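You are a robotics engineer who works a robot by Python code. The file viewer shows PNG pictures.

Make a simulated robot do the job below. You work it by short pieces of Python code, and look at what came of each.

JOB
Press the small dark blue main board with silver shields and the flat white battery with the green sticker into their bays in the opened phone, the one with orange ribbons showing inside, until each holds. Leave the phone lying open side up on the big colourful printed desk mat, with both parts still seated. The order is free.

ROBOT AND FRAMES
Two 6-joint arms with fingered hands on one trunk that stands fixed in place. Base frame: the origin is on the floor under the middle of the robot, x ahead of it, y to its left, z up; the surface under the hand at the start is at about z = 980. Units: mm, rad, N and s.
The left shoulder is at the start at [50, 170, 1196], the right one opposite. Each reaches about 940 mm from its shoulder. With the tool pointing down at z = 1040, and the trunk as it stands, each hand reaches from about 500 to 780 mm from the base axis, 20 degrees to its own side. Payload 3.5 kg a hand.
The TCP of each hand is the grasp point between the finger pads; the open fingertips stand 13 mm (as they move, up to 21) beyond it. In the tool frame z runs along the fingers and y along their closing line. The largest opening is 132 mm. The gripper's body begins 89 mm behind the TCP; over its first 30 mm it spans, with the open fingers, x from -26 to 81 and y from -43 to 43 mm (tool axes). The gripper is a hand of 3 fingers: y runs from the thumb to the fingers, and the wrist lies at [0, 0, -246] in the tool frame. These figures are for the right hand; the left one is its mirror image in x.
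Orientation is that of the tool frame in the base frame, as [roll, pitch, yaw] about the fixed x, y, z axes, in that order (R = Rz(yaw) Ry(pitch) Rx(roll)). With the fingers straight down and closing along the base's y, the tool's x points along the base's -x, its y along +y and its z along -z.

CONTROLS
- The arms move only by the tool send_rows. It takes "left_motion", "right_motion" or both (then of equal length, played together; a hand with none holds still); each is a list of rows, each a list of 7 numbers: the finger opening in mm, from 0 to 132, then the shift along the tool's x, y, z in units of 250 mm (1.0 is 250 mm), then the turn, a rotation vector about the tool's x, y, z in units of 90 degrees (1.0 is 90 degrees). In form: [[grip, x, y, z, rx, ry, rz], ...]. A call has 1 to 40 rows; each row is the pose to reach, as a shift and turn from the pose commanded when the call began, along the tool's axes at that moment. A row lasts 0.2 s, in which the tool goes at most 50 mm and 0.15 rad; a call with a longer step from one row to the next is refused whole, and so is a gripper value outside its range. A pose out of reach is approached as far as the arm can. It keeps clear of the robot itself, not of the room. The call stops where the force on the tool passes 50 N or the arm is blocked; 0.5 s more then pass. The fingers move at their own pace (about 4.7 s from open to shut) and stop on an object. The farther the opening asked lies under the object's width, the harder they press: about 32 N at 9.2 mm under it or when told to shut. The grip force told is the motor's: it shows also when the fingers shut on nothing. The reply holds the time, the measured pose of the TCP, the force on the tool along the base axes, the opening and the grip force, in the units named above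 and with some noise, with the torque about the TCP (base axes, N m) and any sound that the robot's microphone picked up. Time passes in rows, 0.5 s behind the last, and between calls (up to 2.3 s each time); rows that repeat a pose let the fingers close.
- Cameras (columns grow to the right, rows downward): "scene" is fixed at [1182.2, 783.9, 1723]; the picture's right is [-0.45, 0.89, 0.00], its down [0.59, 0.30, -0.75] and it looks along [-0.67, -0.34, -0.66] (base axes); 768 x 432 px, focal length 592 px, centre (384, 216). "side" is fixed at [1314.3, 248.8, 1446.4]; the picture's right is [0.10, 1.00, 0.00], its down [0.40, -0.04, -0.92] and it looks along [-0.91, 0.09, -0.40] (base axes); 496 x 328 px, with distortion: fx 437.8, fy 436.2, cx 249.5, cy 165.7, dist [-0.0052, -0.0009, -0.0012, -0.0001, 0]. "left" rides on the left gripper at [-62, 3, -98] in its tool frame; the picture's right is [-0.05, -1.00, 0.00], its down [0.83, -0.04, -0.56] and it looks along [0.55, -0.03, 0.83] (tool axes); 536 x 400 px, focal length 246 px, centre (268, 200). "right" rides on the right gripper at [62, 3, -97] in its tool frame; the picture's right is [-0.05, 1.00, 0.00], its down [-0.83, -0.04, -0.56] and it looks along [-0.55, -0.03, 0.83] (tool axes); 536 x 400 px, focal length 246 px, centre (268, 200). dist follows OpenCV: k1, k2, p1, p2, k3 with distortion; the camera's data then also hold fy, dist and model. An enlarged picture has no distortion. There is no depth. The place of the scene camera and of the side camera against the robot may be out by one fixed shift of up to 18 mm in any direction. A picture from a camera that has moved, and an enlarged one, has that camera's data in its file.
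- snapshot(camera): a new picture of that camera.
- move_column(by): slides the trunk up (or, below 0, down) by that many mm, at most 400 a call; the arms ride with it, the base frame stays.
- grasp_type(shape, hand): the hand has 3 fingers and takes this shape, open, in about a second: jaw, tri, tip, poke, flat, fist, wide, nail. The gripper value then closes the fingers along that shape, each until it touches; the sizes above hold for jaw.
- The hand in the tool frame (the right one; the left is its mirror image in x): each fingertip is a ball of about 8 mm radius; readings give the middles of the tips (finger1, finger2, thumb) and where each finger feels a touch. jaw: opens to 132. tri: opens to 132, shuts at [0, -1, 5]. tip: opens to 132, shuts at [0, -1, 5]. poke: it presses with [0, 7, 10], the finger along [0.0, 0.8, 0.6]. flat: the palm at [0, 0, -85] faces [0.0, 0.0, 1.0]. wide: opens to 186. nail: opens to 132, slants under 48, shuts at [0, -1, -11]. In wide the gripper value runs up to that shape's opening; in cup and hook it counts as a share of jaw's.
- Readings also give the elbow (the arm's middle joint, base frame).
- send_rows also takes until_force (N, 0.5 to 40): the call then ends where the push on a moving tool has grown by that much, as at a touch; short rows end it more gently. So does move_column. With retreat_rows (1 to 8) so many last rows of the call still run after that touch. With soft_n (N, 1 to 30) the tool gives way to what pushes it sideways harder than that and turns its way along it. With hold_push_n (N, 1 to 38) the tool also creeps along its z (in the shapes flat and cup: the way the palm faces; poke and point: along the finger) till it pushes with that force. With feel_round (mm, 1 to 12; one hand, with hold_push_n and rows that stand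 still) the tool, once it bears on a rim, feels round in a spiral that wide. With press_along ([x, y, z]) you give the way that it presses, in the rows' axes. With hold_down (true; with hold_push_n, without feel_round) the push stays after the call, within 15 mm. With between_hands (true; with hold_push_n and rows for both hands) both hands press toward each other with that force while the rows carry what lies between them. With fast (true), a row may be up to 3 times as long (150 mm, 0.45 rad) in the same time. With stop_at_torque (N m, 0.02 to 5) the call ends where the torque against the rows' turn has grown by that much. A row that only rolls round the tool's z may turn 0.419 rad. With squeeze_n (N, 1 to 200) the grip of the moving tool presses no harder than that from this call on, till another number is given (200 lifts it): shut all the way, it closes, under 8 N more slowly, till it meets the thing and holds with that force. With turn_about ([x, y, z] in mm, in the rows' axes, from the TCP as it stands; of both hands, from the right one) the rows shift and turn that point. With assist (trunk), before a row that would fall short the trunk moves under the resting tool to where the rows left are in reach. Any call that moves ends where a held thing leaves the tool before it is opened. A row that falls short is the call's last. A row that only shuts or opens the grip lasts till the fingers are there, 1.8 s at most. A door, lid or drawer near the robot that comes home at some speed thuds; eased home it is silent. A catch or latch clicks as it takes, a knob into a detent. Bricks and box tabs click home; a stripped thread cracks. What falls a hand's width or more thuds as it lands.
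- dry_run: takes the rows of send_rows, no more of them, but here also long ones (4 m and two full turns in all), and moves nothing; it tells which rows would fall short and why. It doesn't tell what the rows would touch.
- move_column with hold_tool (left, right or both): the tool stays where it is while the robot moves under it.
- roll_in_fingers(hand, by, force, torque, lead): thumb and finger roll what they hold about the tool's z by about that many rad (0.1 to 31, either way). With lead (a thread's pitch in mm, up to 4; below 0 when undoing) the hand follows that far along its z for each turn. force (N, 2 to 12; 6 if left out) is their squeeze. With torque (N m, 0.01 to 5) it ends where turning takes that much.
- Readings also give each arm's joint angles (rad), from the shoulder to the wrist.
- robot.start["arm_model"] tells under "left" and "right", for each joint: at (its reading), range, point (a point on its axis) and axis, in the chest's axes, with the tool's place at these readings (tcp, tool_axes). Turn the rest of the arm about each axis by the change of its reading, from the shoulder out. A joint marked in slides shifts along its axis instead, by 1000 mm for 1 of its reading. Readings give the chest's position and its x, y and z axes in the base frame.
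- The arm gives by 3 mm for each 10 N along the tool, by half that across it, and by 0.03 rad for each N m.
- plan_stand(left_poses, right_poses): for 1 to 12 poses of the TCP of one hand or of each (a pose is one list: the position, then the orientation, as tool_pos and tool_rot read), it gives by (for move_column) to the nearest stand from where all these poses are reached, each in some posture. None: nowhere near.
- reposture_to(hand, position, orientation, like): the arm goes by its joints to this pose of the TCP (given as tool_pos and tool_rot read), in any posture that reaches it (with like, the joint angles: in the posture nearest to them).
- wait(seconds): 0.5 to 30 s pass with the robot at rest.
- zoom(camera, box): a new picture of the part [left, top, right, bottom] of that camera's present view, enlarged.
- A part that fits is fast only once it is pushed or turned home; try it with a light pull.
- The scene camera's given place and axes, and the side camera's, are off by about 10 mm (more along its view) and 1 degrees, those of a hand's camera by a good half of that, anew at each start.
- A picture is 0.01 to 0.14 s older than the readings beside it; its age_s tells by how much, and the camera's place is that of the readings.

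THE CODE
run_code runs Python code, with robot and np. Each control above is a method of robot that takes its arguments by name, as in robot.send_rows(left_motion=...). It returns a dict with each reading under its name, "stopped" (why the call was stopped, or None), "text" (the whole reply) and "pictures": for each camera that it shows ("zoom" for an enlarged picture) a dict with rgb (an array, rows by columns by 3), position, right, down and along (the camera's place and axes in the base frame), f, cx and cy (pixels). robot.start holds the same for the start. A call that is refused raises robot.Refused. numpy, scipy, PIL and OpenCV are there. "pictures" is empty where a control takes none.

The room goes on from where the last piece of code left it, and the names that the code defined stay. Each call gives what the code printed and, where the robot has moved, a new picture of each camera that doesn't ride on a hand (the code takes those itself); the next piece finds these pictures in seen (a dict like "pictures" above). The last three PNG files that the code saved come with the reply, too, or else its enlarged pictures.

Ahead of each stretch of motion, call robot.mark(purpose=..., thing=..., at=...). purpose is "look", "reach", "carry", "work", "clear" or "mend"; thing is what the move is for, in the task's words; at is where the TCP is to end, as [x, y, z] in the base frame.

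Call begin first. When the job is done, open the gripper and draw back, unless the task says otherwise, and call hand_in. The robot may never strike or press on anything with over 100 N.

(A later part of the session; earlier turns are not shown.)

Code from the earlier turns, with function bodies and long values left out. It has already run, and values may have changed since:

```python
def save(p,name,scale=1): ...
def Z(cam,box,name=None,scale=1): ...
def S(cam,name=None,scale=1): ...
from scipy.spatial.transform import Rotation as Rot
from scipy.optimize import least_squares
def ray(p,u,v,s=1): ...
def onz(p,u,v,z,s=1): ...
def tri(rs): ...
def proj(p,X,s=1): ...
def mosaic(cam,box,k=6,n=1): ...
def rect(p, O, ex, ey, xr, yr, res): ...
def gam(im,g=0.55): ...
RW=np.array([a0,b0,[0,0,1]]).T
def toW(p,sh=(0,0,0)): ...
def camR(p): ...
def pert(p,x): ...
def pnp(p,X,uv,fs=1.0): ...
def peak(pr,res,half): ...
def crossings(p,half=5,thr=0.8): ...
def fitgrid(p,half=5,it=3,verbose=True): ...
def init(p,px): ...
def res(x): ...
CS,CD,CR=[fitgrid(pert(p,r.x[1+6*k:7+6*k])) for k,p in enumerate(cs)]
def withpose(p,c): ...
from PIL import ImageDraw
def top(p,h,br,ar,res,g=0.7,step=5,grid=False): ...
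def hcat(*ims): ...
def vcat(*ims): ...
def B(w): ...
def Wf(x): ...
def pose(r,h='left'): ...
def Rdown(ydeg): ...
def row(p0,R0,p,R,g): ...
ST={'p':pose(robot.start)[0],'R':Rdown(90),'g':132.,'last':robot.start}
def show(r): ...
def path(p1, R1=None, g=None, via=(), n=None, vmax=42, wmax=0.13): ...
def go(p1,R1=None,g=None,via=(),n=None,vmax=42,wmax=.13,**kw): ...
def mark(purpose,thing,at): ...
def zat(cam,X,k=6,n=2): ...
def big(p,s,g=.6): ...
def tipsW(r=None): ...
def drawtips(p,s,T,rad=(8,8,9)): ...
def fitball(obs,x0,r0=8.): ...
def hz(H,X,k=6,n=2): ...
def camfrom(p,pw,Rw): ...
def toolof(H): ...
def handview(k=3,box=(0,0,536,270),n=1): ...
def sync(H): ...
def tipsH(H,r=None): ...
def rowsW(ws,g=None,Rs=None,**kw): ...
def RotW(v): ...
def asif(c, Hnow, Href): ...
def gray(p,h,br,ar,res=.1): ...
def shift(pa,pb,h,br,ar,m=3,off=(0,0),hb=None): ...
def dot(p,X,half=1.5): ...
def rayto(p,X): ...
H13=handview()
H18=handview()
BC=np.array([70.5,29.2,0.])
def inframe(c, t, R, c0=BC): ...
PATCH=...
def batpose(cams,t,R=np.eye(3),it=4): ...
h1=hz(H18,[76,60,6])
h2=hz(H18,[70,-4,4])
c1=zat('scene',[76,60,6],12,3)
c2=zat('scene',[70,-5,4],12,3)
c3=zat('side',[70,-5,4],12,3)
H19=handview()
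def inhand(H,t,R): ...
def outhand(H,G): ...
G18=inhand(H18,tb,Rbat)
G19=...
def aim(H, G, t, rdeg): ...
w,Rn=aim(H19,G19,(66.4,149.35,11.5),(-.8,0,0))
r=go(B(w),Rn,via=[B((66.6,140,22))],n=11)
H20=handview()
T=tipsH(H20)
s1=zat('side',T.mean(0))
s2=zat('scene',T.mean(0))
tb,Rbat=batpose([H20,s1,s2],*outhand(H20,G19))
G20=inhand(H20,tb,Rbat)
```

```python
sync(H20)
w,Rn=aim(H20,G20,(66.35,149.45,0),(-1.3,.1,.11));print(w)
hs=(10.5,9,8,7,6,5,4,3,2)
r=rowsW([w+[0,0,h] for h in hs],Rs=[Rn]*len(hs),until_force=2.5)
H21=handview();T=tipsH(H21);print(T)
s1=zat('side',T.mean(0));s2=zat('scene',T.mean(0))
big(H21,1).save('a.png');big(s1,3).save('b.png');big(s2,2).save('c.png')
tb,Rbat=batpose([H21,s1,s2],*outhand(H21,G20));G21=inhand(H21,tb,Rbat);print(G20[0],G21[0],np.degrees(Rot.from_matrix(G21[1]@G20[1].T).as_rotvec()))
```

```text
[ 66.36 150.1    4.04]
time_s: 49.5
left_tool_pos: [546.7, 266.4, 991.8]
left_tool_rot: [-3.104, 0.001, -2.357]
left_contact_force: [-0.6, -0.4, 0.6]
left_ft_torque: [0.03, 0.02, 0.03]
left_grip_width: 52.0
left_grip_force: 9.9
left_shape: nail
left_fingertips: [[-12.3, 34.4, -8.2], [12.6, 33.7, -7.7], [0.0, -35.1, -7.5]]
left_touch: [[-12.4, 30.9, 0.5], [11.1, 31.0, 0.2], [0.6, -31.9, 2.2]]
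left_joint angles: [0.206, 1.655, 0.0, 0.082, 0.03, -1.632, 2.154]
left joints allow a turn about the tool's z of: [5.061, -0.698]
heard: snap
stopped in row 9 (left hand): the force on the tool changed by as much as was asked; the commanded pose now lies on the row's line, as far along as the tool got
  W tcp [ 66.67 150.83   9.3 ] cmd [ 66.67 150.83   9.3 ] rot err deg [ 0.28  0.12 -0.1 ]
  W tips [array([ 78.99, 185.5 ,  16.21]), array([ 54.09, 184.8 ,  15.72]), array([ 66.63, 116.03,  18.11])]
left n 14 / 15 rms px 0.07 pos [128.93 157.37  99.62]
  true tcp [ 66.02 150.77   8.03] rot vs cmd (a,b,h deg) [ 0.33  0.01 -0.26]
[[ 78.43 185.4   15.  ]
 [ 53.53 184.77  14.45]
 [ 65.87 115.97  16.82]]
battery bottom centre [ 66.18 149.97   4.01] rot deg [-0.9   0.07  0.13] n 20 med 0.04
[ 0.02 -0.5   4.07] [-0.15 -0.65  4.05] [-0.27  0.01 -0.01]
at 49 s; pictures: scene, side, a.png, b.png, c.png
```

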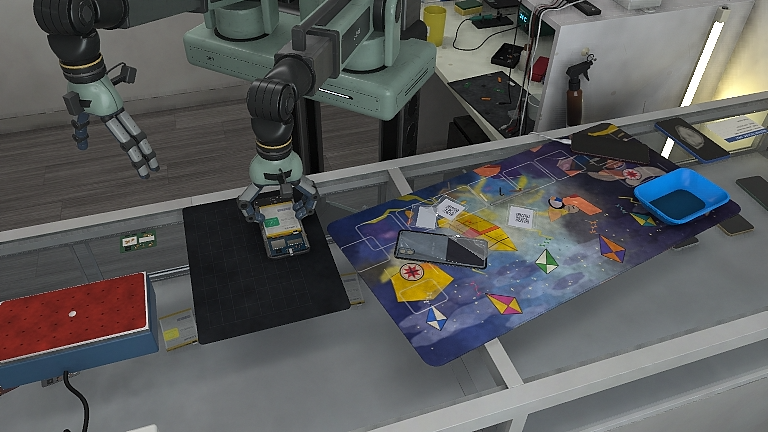

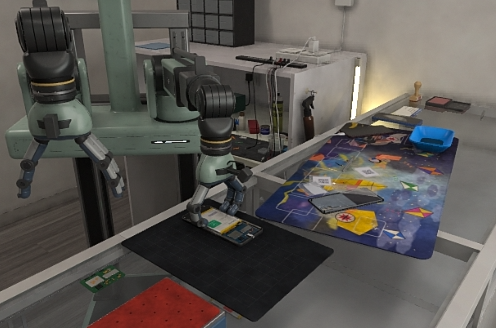

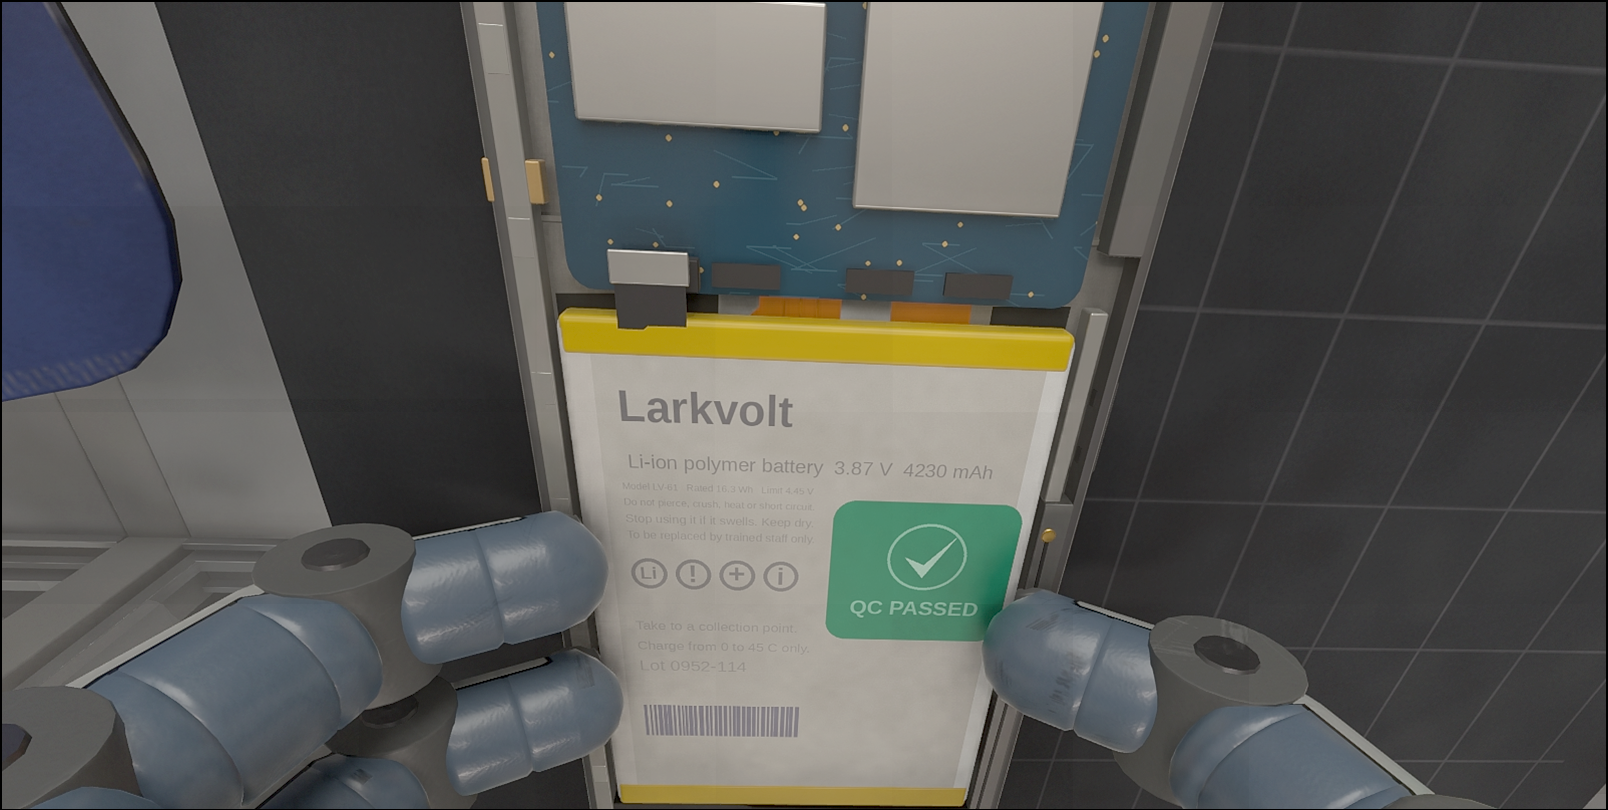

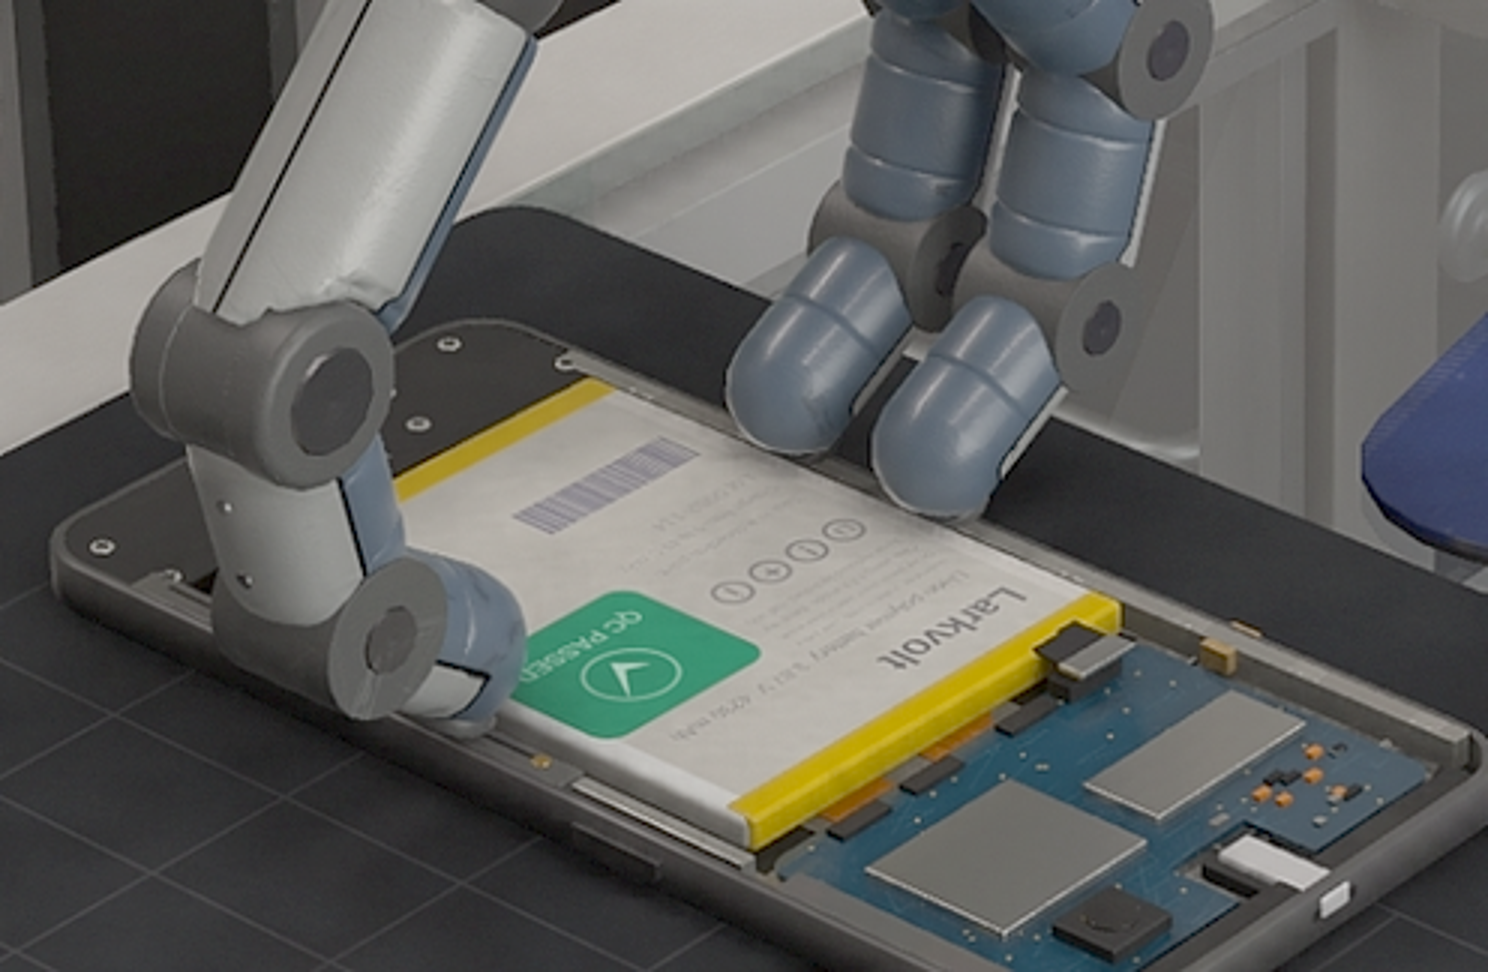

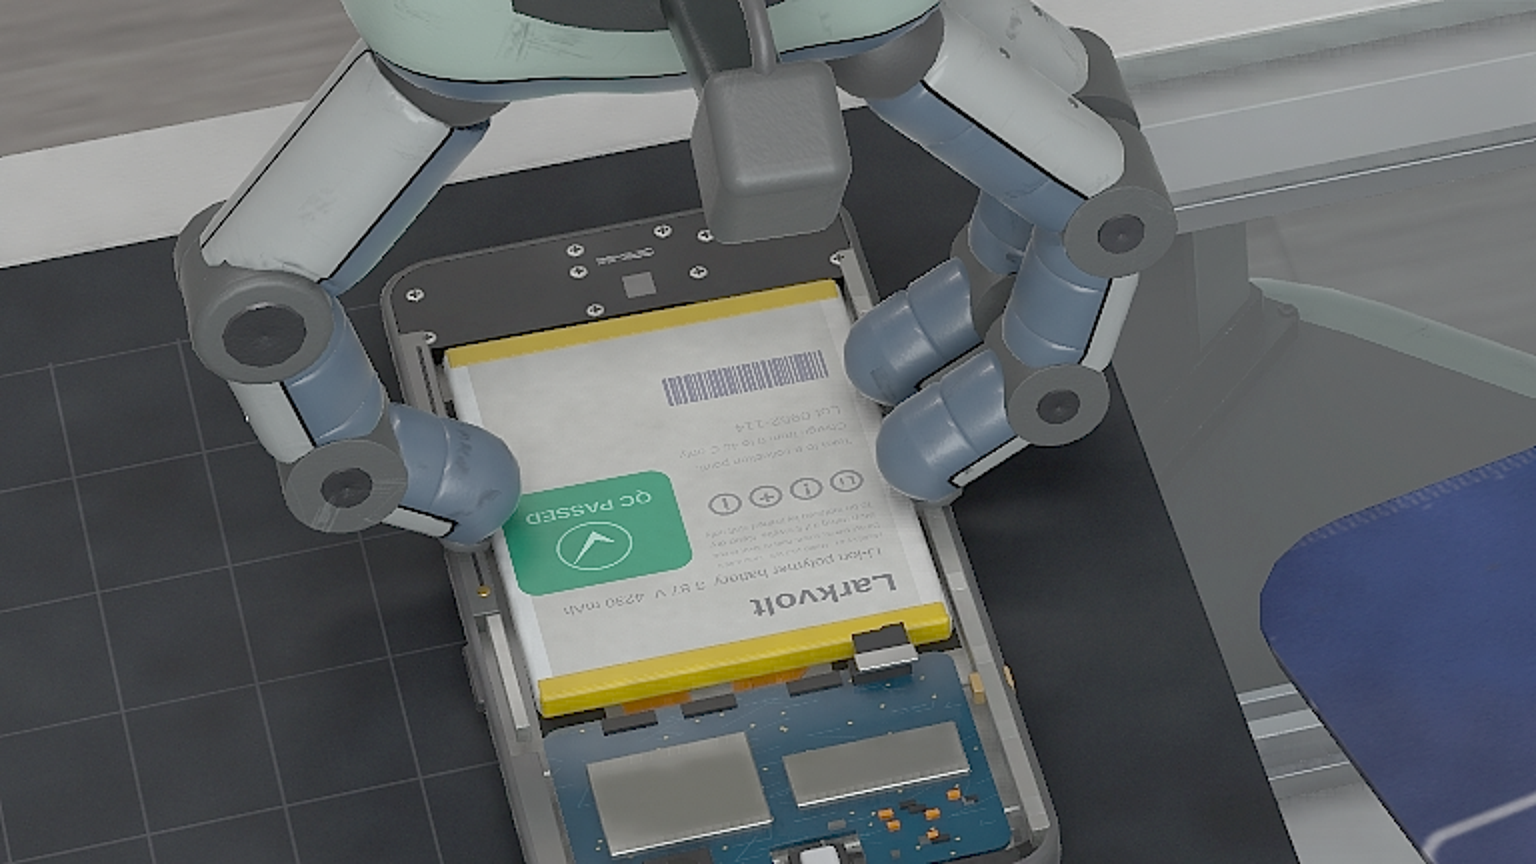

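```python
PC=np.array([80.6,149.1,0.])
# reference patches: (reference view by camera, height, b range, a range)
PP=[(6.7,(114,121),(4,11)),(6.7,(140,147),(1,12)),(6.7,(154,167),(1,9)),(6.7,(157.5,164),(11.5,18)),(6.7,(112.5,117),(76,83)),(6.7,(180.5,188),(117,123)),(6.0,(149.5,155),(155,166)),(6.6,(180,187),(148,160)),(6.6,(111,117),(150,160))]
def bodypose(pairs,patches,c0,t,R=np.eye(3),it=3,name='',m0=3):
    t=np.array(t,float)
    for k in range(it):
        obs=[]
        for ref,c in pairs:
            q=inframe(c,t,R,c0)
            for h,br,ar in patches:
                with np.errstate(all='ignore'): s=shift(ref,q,h,br,ar,m=m0 if k==0 else 1.2)
                if not np.isfinite(s).all() or s[2]<.65 or s[2]>.9999:continue
                X=np.array([np.mean(ar),np.mean(br),h]);o,d=rayto(c,t+R@(X+[s[0],s[1],0]-c0));obs.append((X,o,d))
        f=lambda x:np.concatenate([np.cross(x[3:]+Rot.from_rotvec(x[:3]).as_matrix()@(X-c0)-o,d) for X,o,d in obs])
        r=least_squares(f,np.r_[Rot.from_matrix(R).as_rotvec(),t],loss='cauchy',f_scale=.3 if k==0 else .1)
        t=r.x[3:];R=Rot.from_rotvec(r.x[:3]).as_matrix()
    print(name,t,'rot deg',np.degrees(r.x[:3]),'n',len(obs),'med',np.median(np.abs(r.fun)).round(3))
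    return t,R
tp,Rp=bodypose([(CS,s2),(CD,s1)],PP,PC,PC,name='phone')
def rel(t,R): return PC+Rp.T@(t-tp),np.degrees(Rot.from_matrix(Rp.T@R).as_rotvec())
print('battery in phone',*rel(tb,Rbat))
DC=np.array([240.2,149.2,0.])
DP=[(2.2,(120,127),(225,232)),(2.2,(143.5,150),(225,232)),(2.2,(120,127),(245,251)),(2.2,(143.5,155),(243,251)),(2.2,(173,179.5),(232,239)),(1.6,(161,177),(248,256))]
td,Rd=bodypose([(CS,s2),(CD,s1)],DP,DC,tp+Rp@(np.array([131.7,149.15,3.35])-PC),Rp,name='board')
print('board in phone',*rel(td,Rd))
```

```text
phone [ 81.02 149.01   0.03] rot deg [-0.13 -0.    0.03] n 11 med 0.014
battery in phone [ 65.76 150.06   3.98] [-0.78  0.07  0.1 ]
board [132.05 149.1    3.27] rot deg [-0.03  0.22  0.09] n 10 med 0.036
board in phone [131.63 149.16   3.23] [0.1  0.22 0.06]
at 49 s; pictures: none, as the robot has not moved
```

```python
sync(H21);p21,_=toolof(H21)
mark('work','battery',B(p21))
r=rowsW([p21+[0,0,d] for d in (1,2.2,3.2)])
def survey(H,guess=None):
    global s1,s2,tp,Rp,tb,Rbat,td,Rd
    s1=zat('side',tp+[0,0,8],5.5);s2=zat('scene',tp+[0,0,8],5.5)
    tp,Rp=bodypose([(CS,s2),(CD,s1)],PP,PC,tp,Rp,name='phone',m0=4,it=4)
    tb,Rbat=batpose(([H] if H else [])+[s1,s2],*(guess or (tp+Rp@(np.array([65.8,149.9,3.4])-PC),Rp)))
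    td,Rd=bodypose([(CS,s2),(CD,s1)],DP,DC,tp+Rp@(np.array([131.63,149.16,3.25])-PC),Rp,name='board',m0=2)
    print('battery in phone',*rel(tb,Rbat));print('board in phone',*rel(td,Rd))
    big(s1,3).save('b.png');big(s2,2).save('c.png')
H22=handview();big(H22,1).save('a.png');survey(H22,outhand(H22,G21))
```

```text
time_s: 50.4
left_tool_pos: [547.5, 267.3, 992.9]
left_tool_rot: [-3.103, 0.001, -2.357]
left_contact_force: [-0.1, 0.8, -0.2]
left_ft_torque: [0.0, 0.03, -0.03]
left_grip_width: 52.0
left_grip_force: 10.1
left_shape: nail
left_fingertips: [[-12.3, 34.4, -8.2], [12.6, 33.7, -7.7], [0.0, -35.1, -7.5]]
left_touch: [[-11.5, 30.9, -0.1], [10.3, 30.9, -0.2], [0.9, -32.3, 2.2]]
left_joint angles: [0.208, 1.658, 0.0, 0.082, 0.033, -1.634, 2.152]
left joints allow a turn about the tool's z of: [5.061, -0.698]
  W tcp [ 67.87 150.9   10.4 ] cmd [ 66.02 150.77  11.23] rot err deg [ 0.23  0.12 -0.1 ]
  W tips [array([ 80.19, 185.58,  17.28]), array([ 55.29, 184.88,  16.78]), array([ 67.83, 116.11,  19.25])]
left n 14 / 14 rms px 0.06 pos [129.5  157.66 101.33]
  true tcp [ 66.58 150.86   9.76] rot vs cmd (a,b,h deg) [ 0.2   0.02 -0.27]
phone [ 81.67 149.11   1.68] rot deg [-0.51  0.24  0.  ] n 13 med 0.013
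battery bottom centre [ 66.79 150.1    5.68] rot deg [-1.1   0.3   0.12] n 20 med 0.032
board [132.74 149.16   4.74] rot deg [-0.38  0.45  0.03] n 10 med 0.018
battery in phone [ 65.7  150.06   3.95] [-0.58  0.05  0.12]
board in phone [131.65 149.13   3.28] [0.13 0.21 0.03]
at 50 s; pictures: scene, side, a.png, b.png, c.png
```

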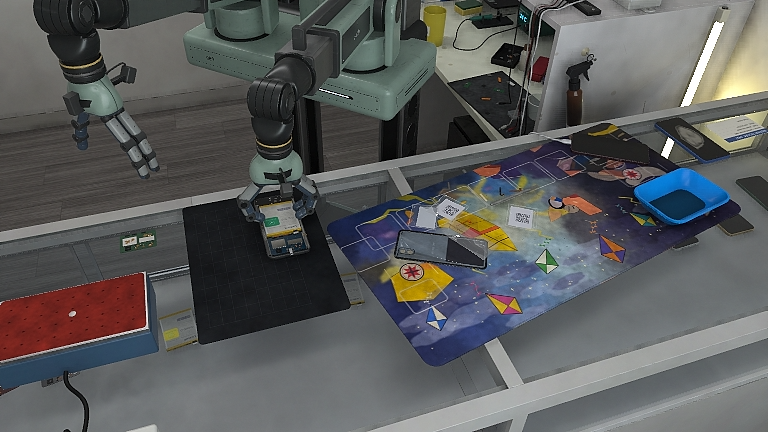

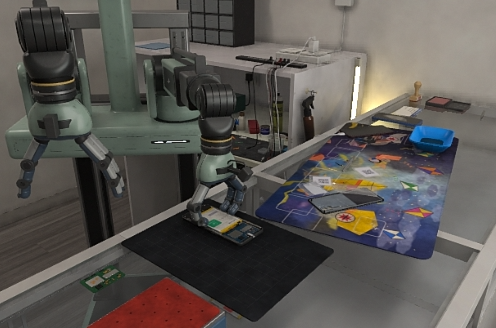

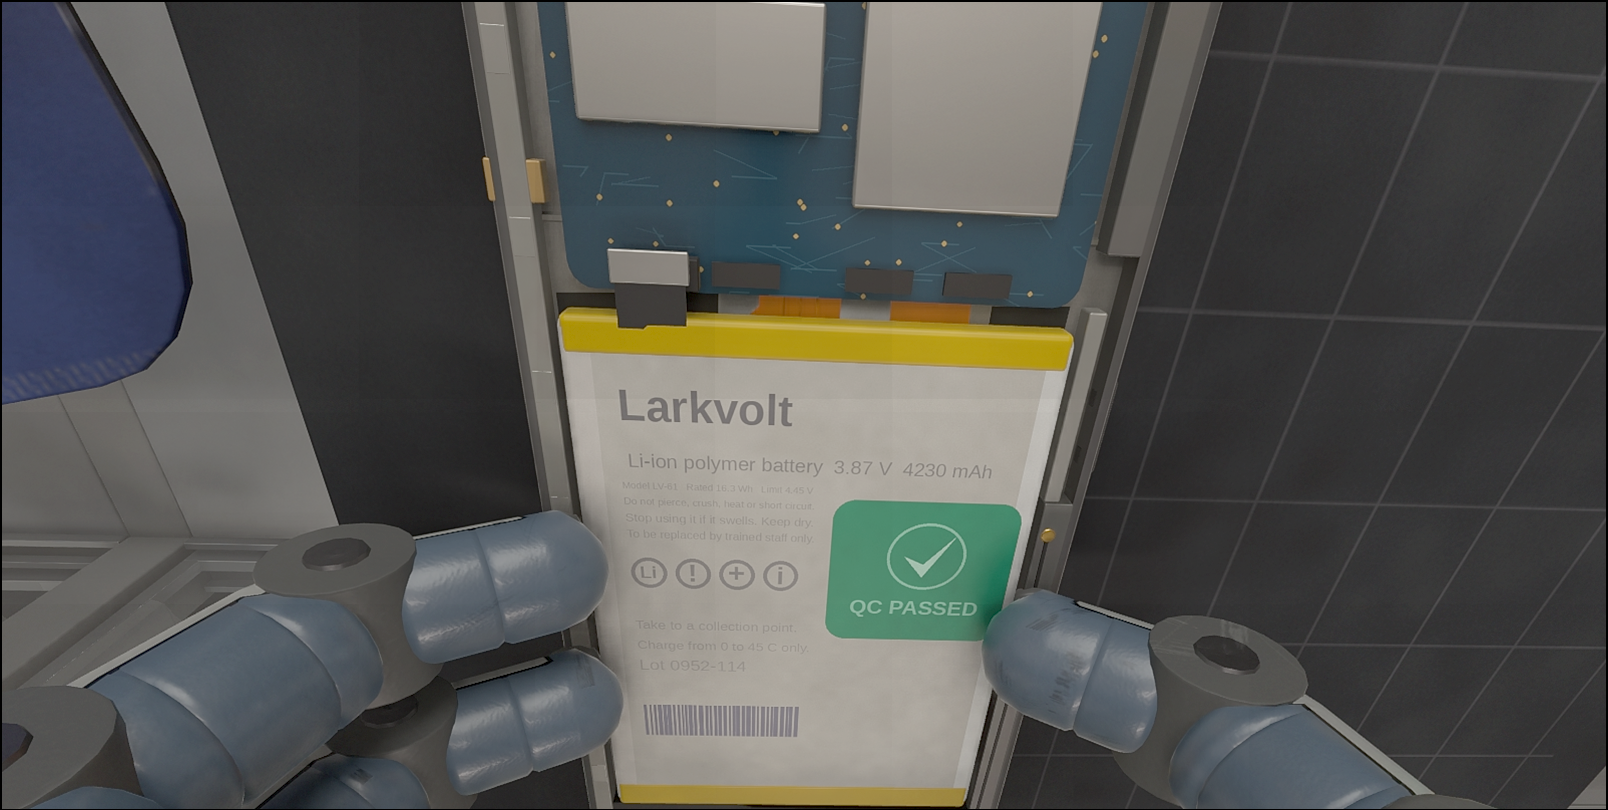

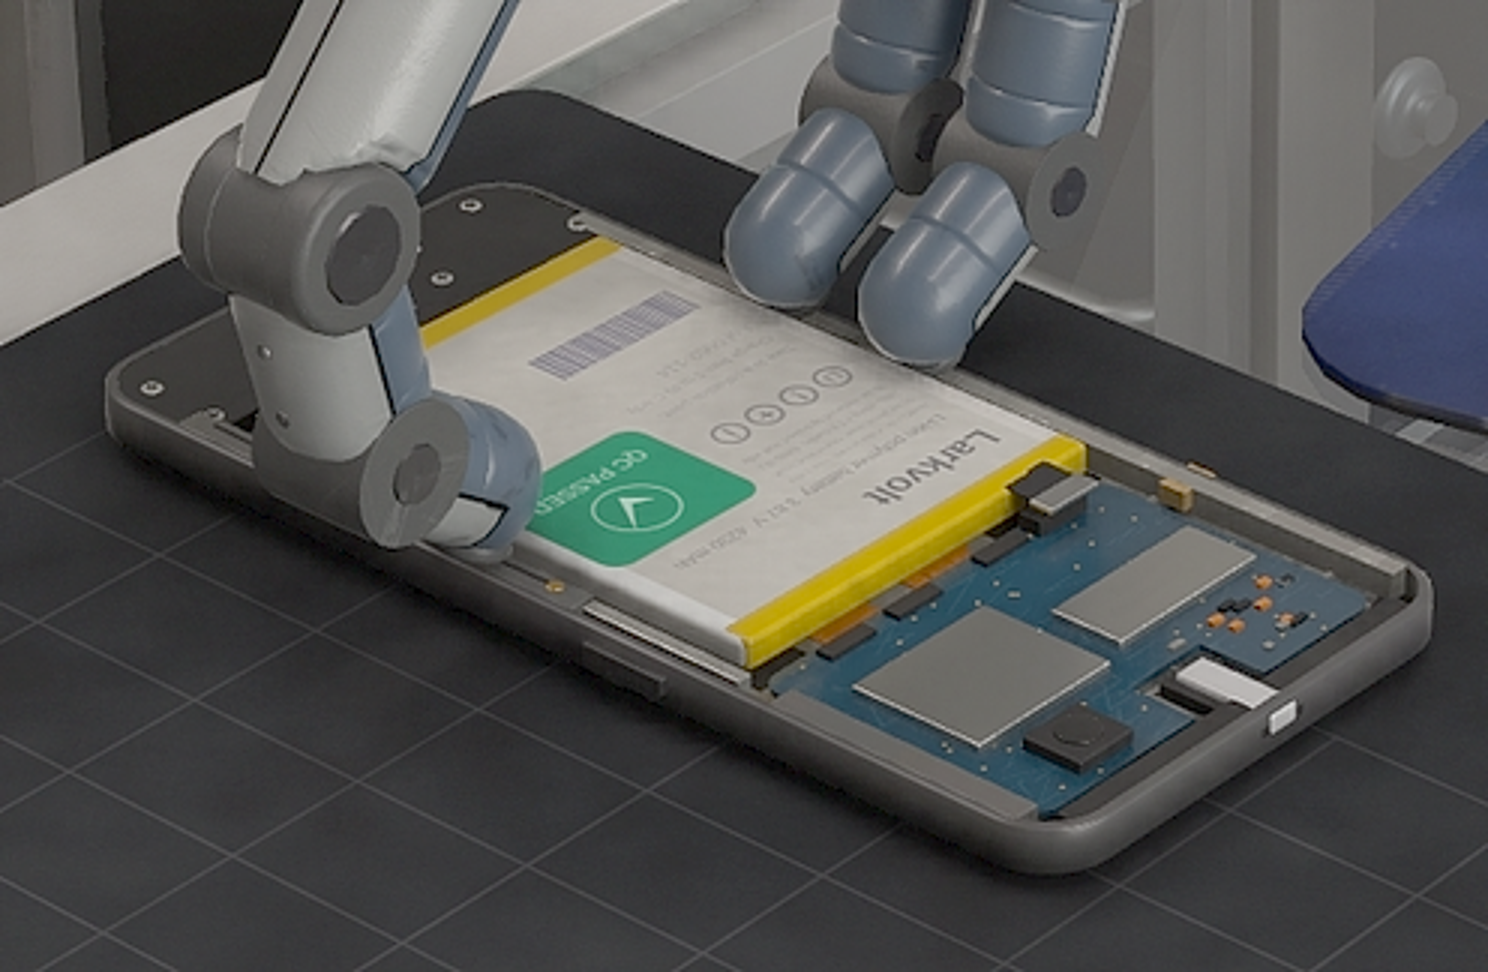

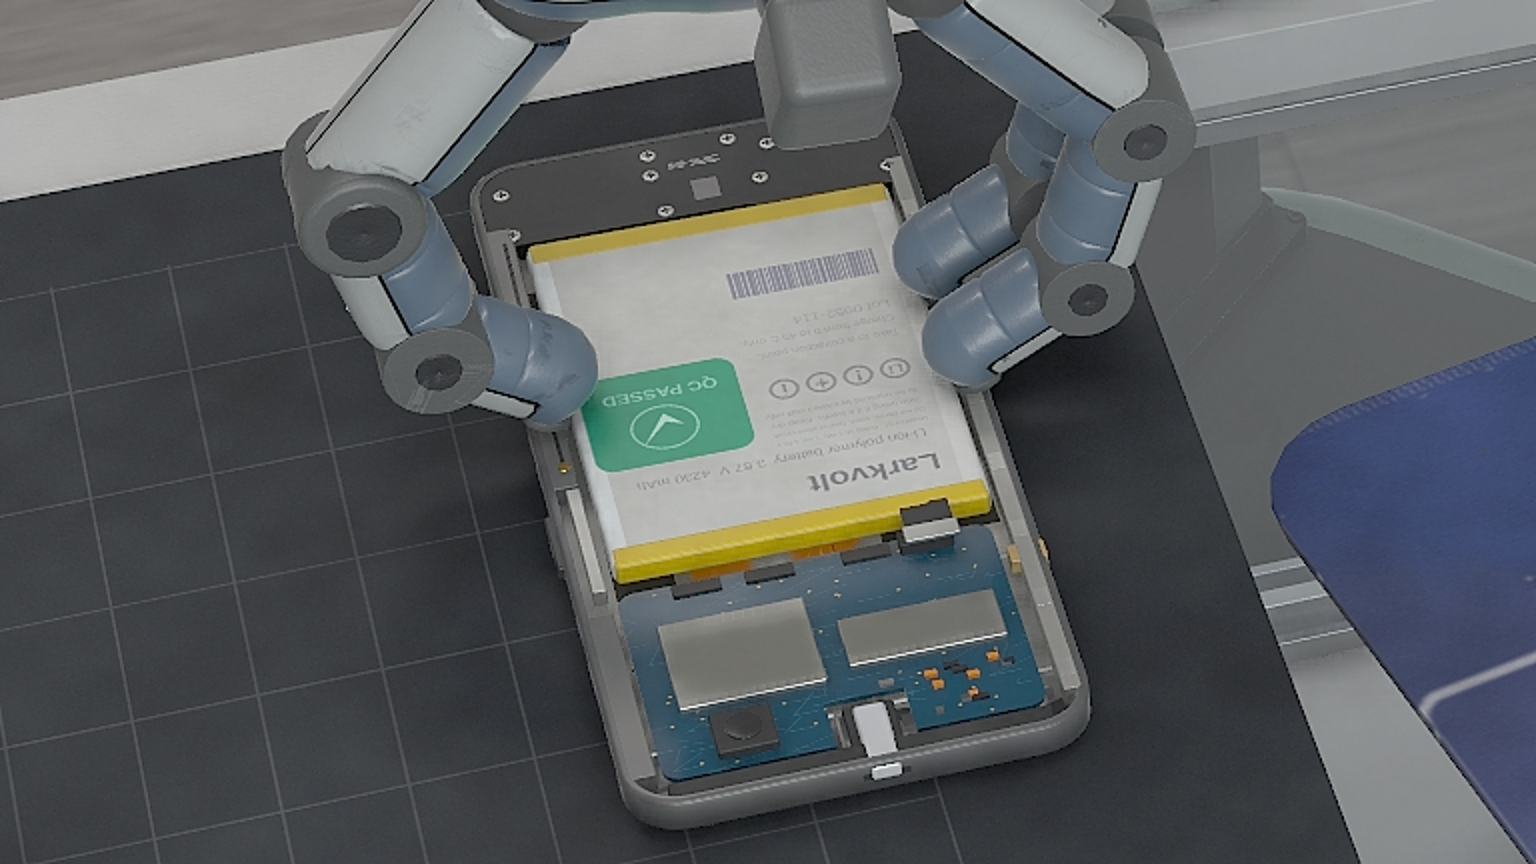

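```python
r=rowsW([p21+[0,0,1.2],p21+[0,0,-.3],p21+[0,0,1.2],p21+[0,0,4.5],p21+[0,0,8]],g=[42,42,56,56,56])
H23=handview();big(H23,1).save('a.png');print(tipsH(H23));survey(H23)
```

```text
time_s: 51.9
left_tool_pos: [547.7, 267.1, 999.3]
left_tool_rot: [-3.103, 0.002, -2.357]
left_contact_force: [0.3, -0.8, 0.2]
left_ft_torque: [0.02, 0.01, 0.02]
left_grip_width: 56.0
left_grip_force: 0.1
left_shape: nail
left_fingertips: [[-12.2, 35.7, -4.8], [12.0, 35.8, -6.3], [0.0, -36.0, -6.6]]
left_joint angles: [0.208, 1.672, 0.0, 0.082, 0.031, -1.646, 2.152]
left joints allow a turn about the tool's z of: [5.061, -0.698]
  W tcp [ 67.87 150.62  16.8 ] cmd [ 66.02 150.77  16.03] rot err deg [ 0.23  0.06 -0.1 ]
  W tips [array([ 80.09, 186.46,  20.24]), array([ 55.89, 186.64,  21.69]), array([ 67.82, 114.9 ,  24.78])]
left n 14 / 14 rms px 0.06 pos [128.99 157.84 108.19]
  true tcp [ 66.17 151.    16.56] rot vs cmd (a,b,h deg) [ 0.17 -0.04 -0.27]
[[ 78.5  186.82  19.99]
 [ 54.29 187.07  21.39]
 [ 66.   115.29  24.57]]
phone [ 81.59 149.09   0.05] rot deg [ 0.   -0.01 -0.03] n 13 med 0.015
battery bottom centre [ 65.46 149.29   3.27] rot deg [-0.01 -0.04  0.07] n 20 med 0.035
board [132.52 149.24   3.23] rot deg [0.09 0.2  0.06] n 9 med 0.015
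battery in phone [ 64.47 149.28   3.22] [-0.01 -0.03  0.1 ]
board in phone [131.53 149.28   3.17] [0.09 0.21 0.09]
at 52 s; pictures: scene, side, a.png, b.png, c.png
```

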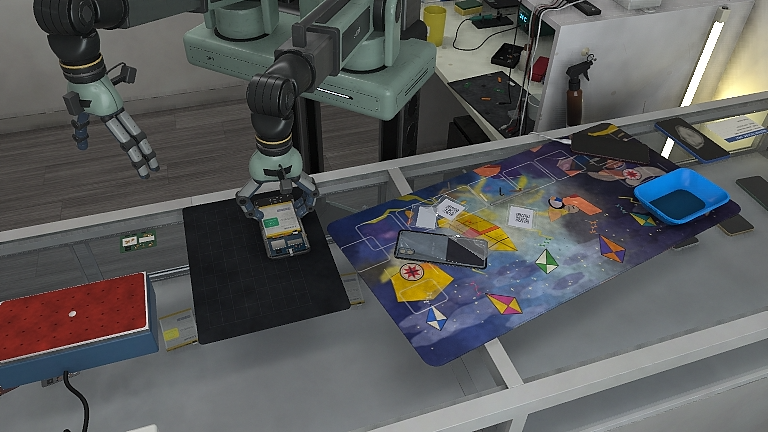

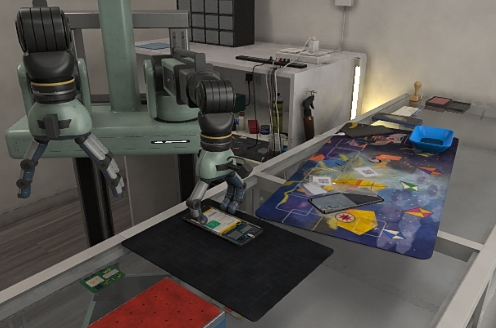

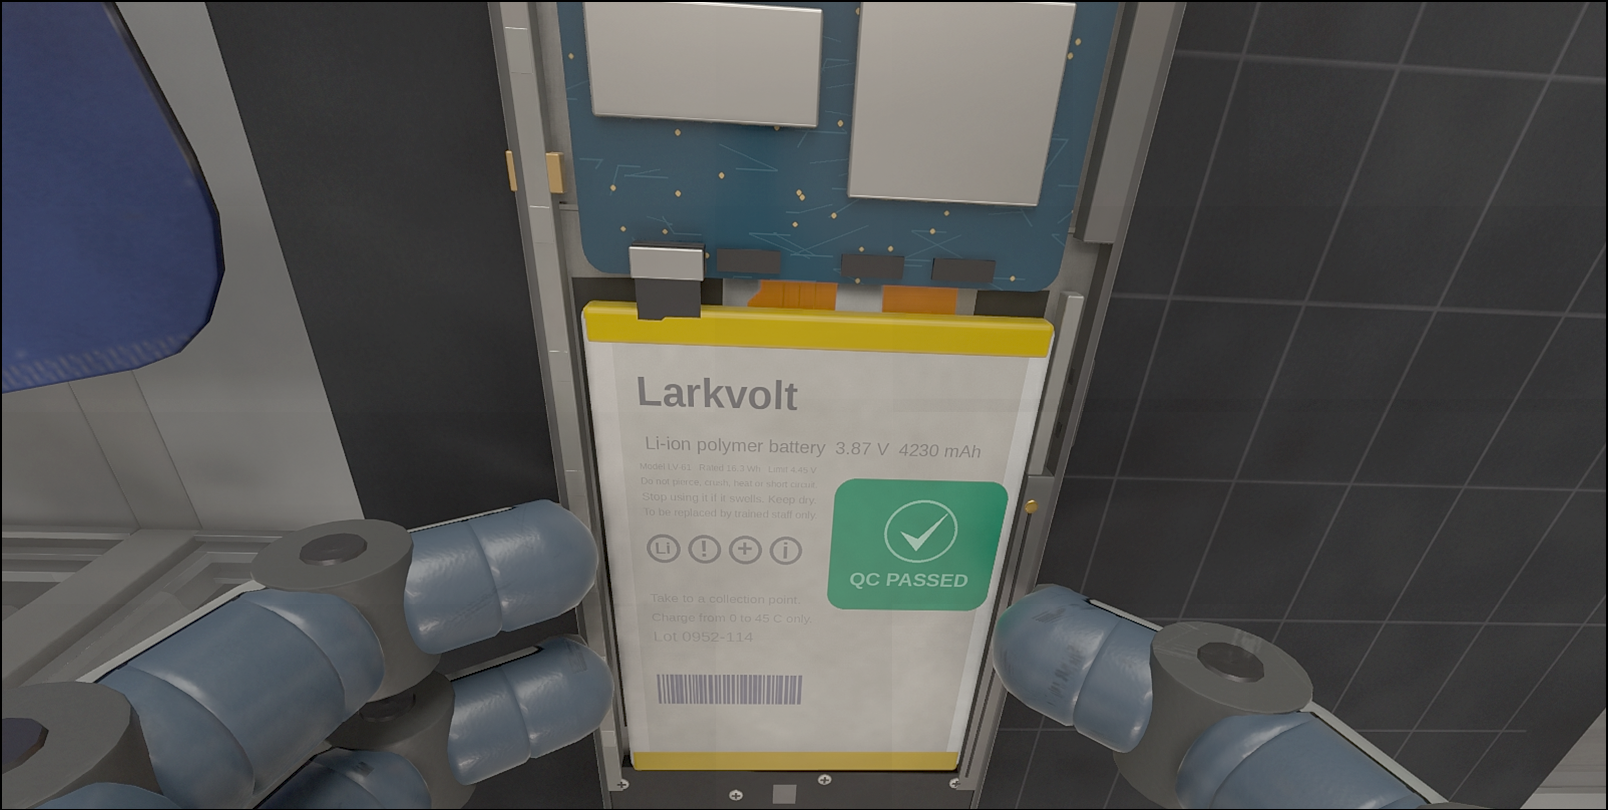

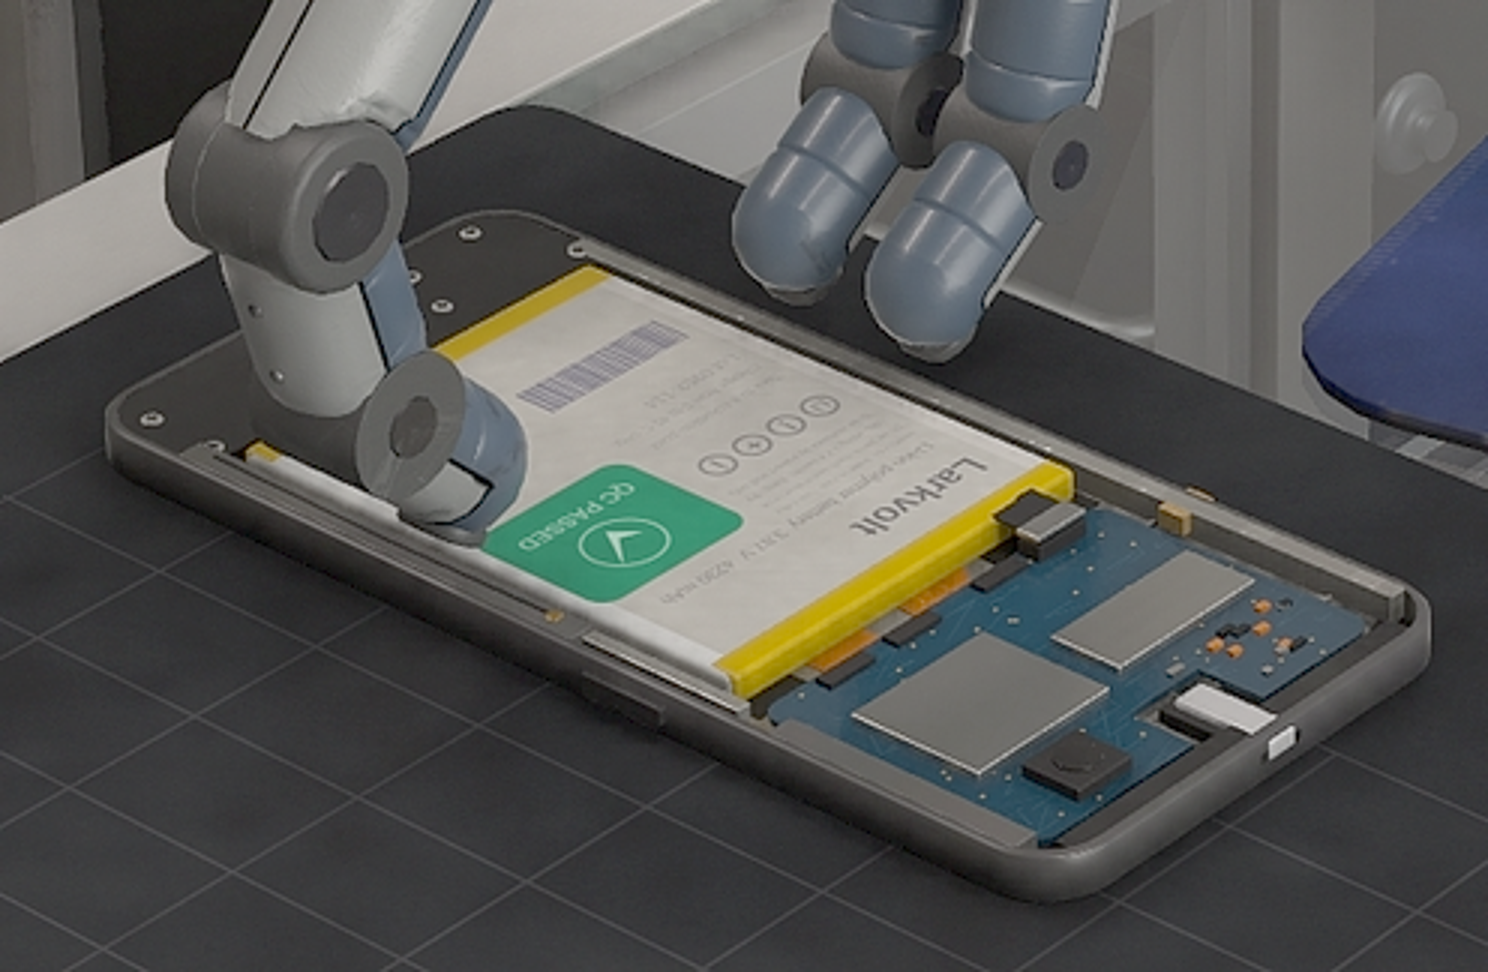

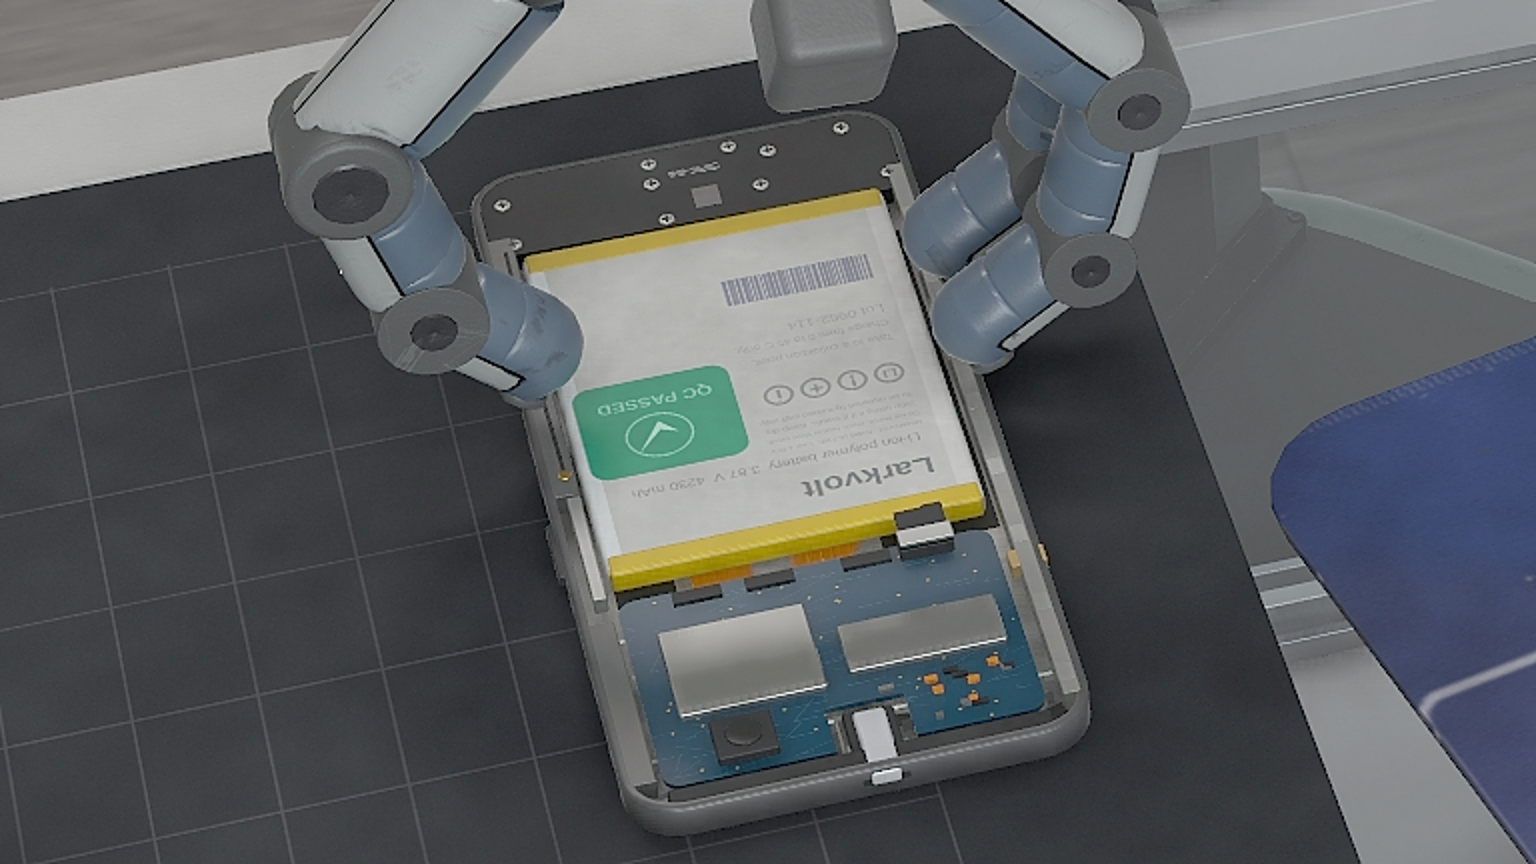

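```python
M2=withpose(mosaic('scene',[440,180,690,350],6,1),CS)
M3=withpose(mosaic('side',[310,140,470,260],6,1),CD)
def outline(c,deg,L=163.4,Wd=75.7):
    u=np.array([np.cos(np.radians(deg)),np.sin(np.radians(deg))]);v=np.array([-u[1],u[0]])
    return [np.array(c)+i*u*L/2+j*v*Wd/2 for i,j in ((1,1),(1,-1),(-1,-1),(-1,1),(1,1))]
DEST=(305,590);DEG=82
for n,m in (('a',M2),('b',M3)):
    im=top(m,0,(400,820),(120,440),.3,g=.8,step=20);d=ImageDraw.Draw(im)
    for o,col in ((outline(DEST,DEG),(255,0,0)),(outline(DEST,DEG,44,126),(0,255,0))):
        d.line([((b-400)/.3,(a-120)/.3) for a,b in o],fill=col)
    im.save(n+'.png')
x=B((*DEST,14));print(x,np.hypot(*(x[:2]-[50,170])))
print(robot.dry_run(left_motion=[row(ST['p'],ST['R'],B((80,150,70)),Rdown(135),56),row(ST['p'],ST['R'],x+[0,0,50],Rdown(135+DEG),56),row(ST['p'],ST['R'],x-[0,0,6],Rdown(135+DEG),56)])['text'])
```

```text
[404.69 745.47 996.5 ] 675.9937488609638
every row is in reach
left fingertips at the last pose, as now bent (base frame): [[370.0, 734.0, 995.0], [384.0, 715.0, 996.0], [435.0, 768.0, 996.0]]
at 52 s; pictures: scene, side, a.png, b.png
```

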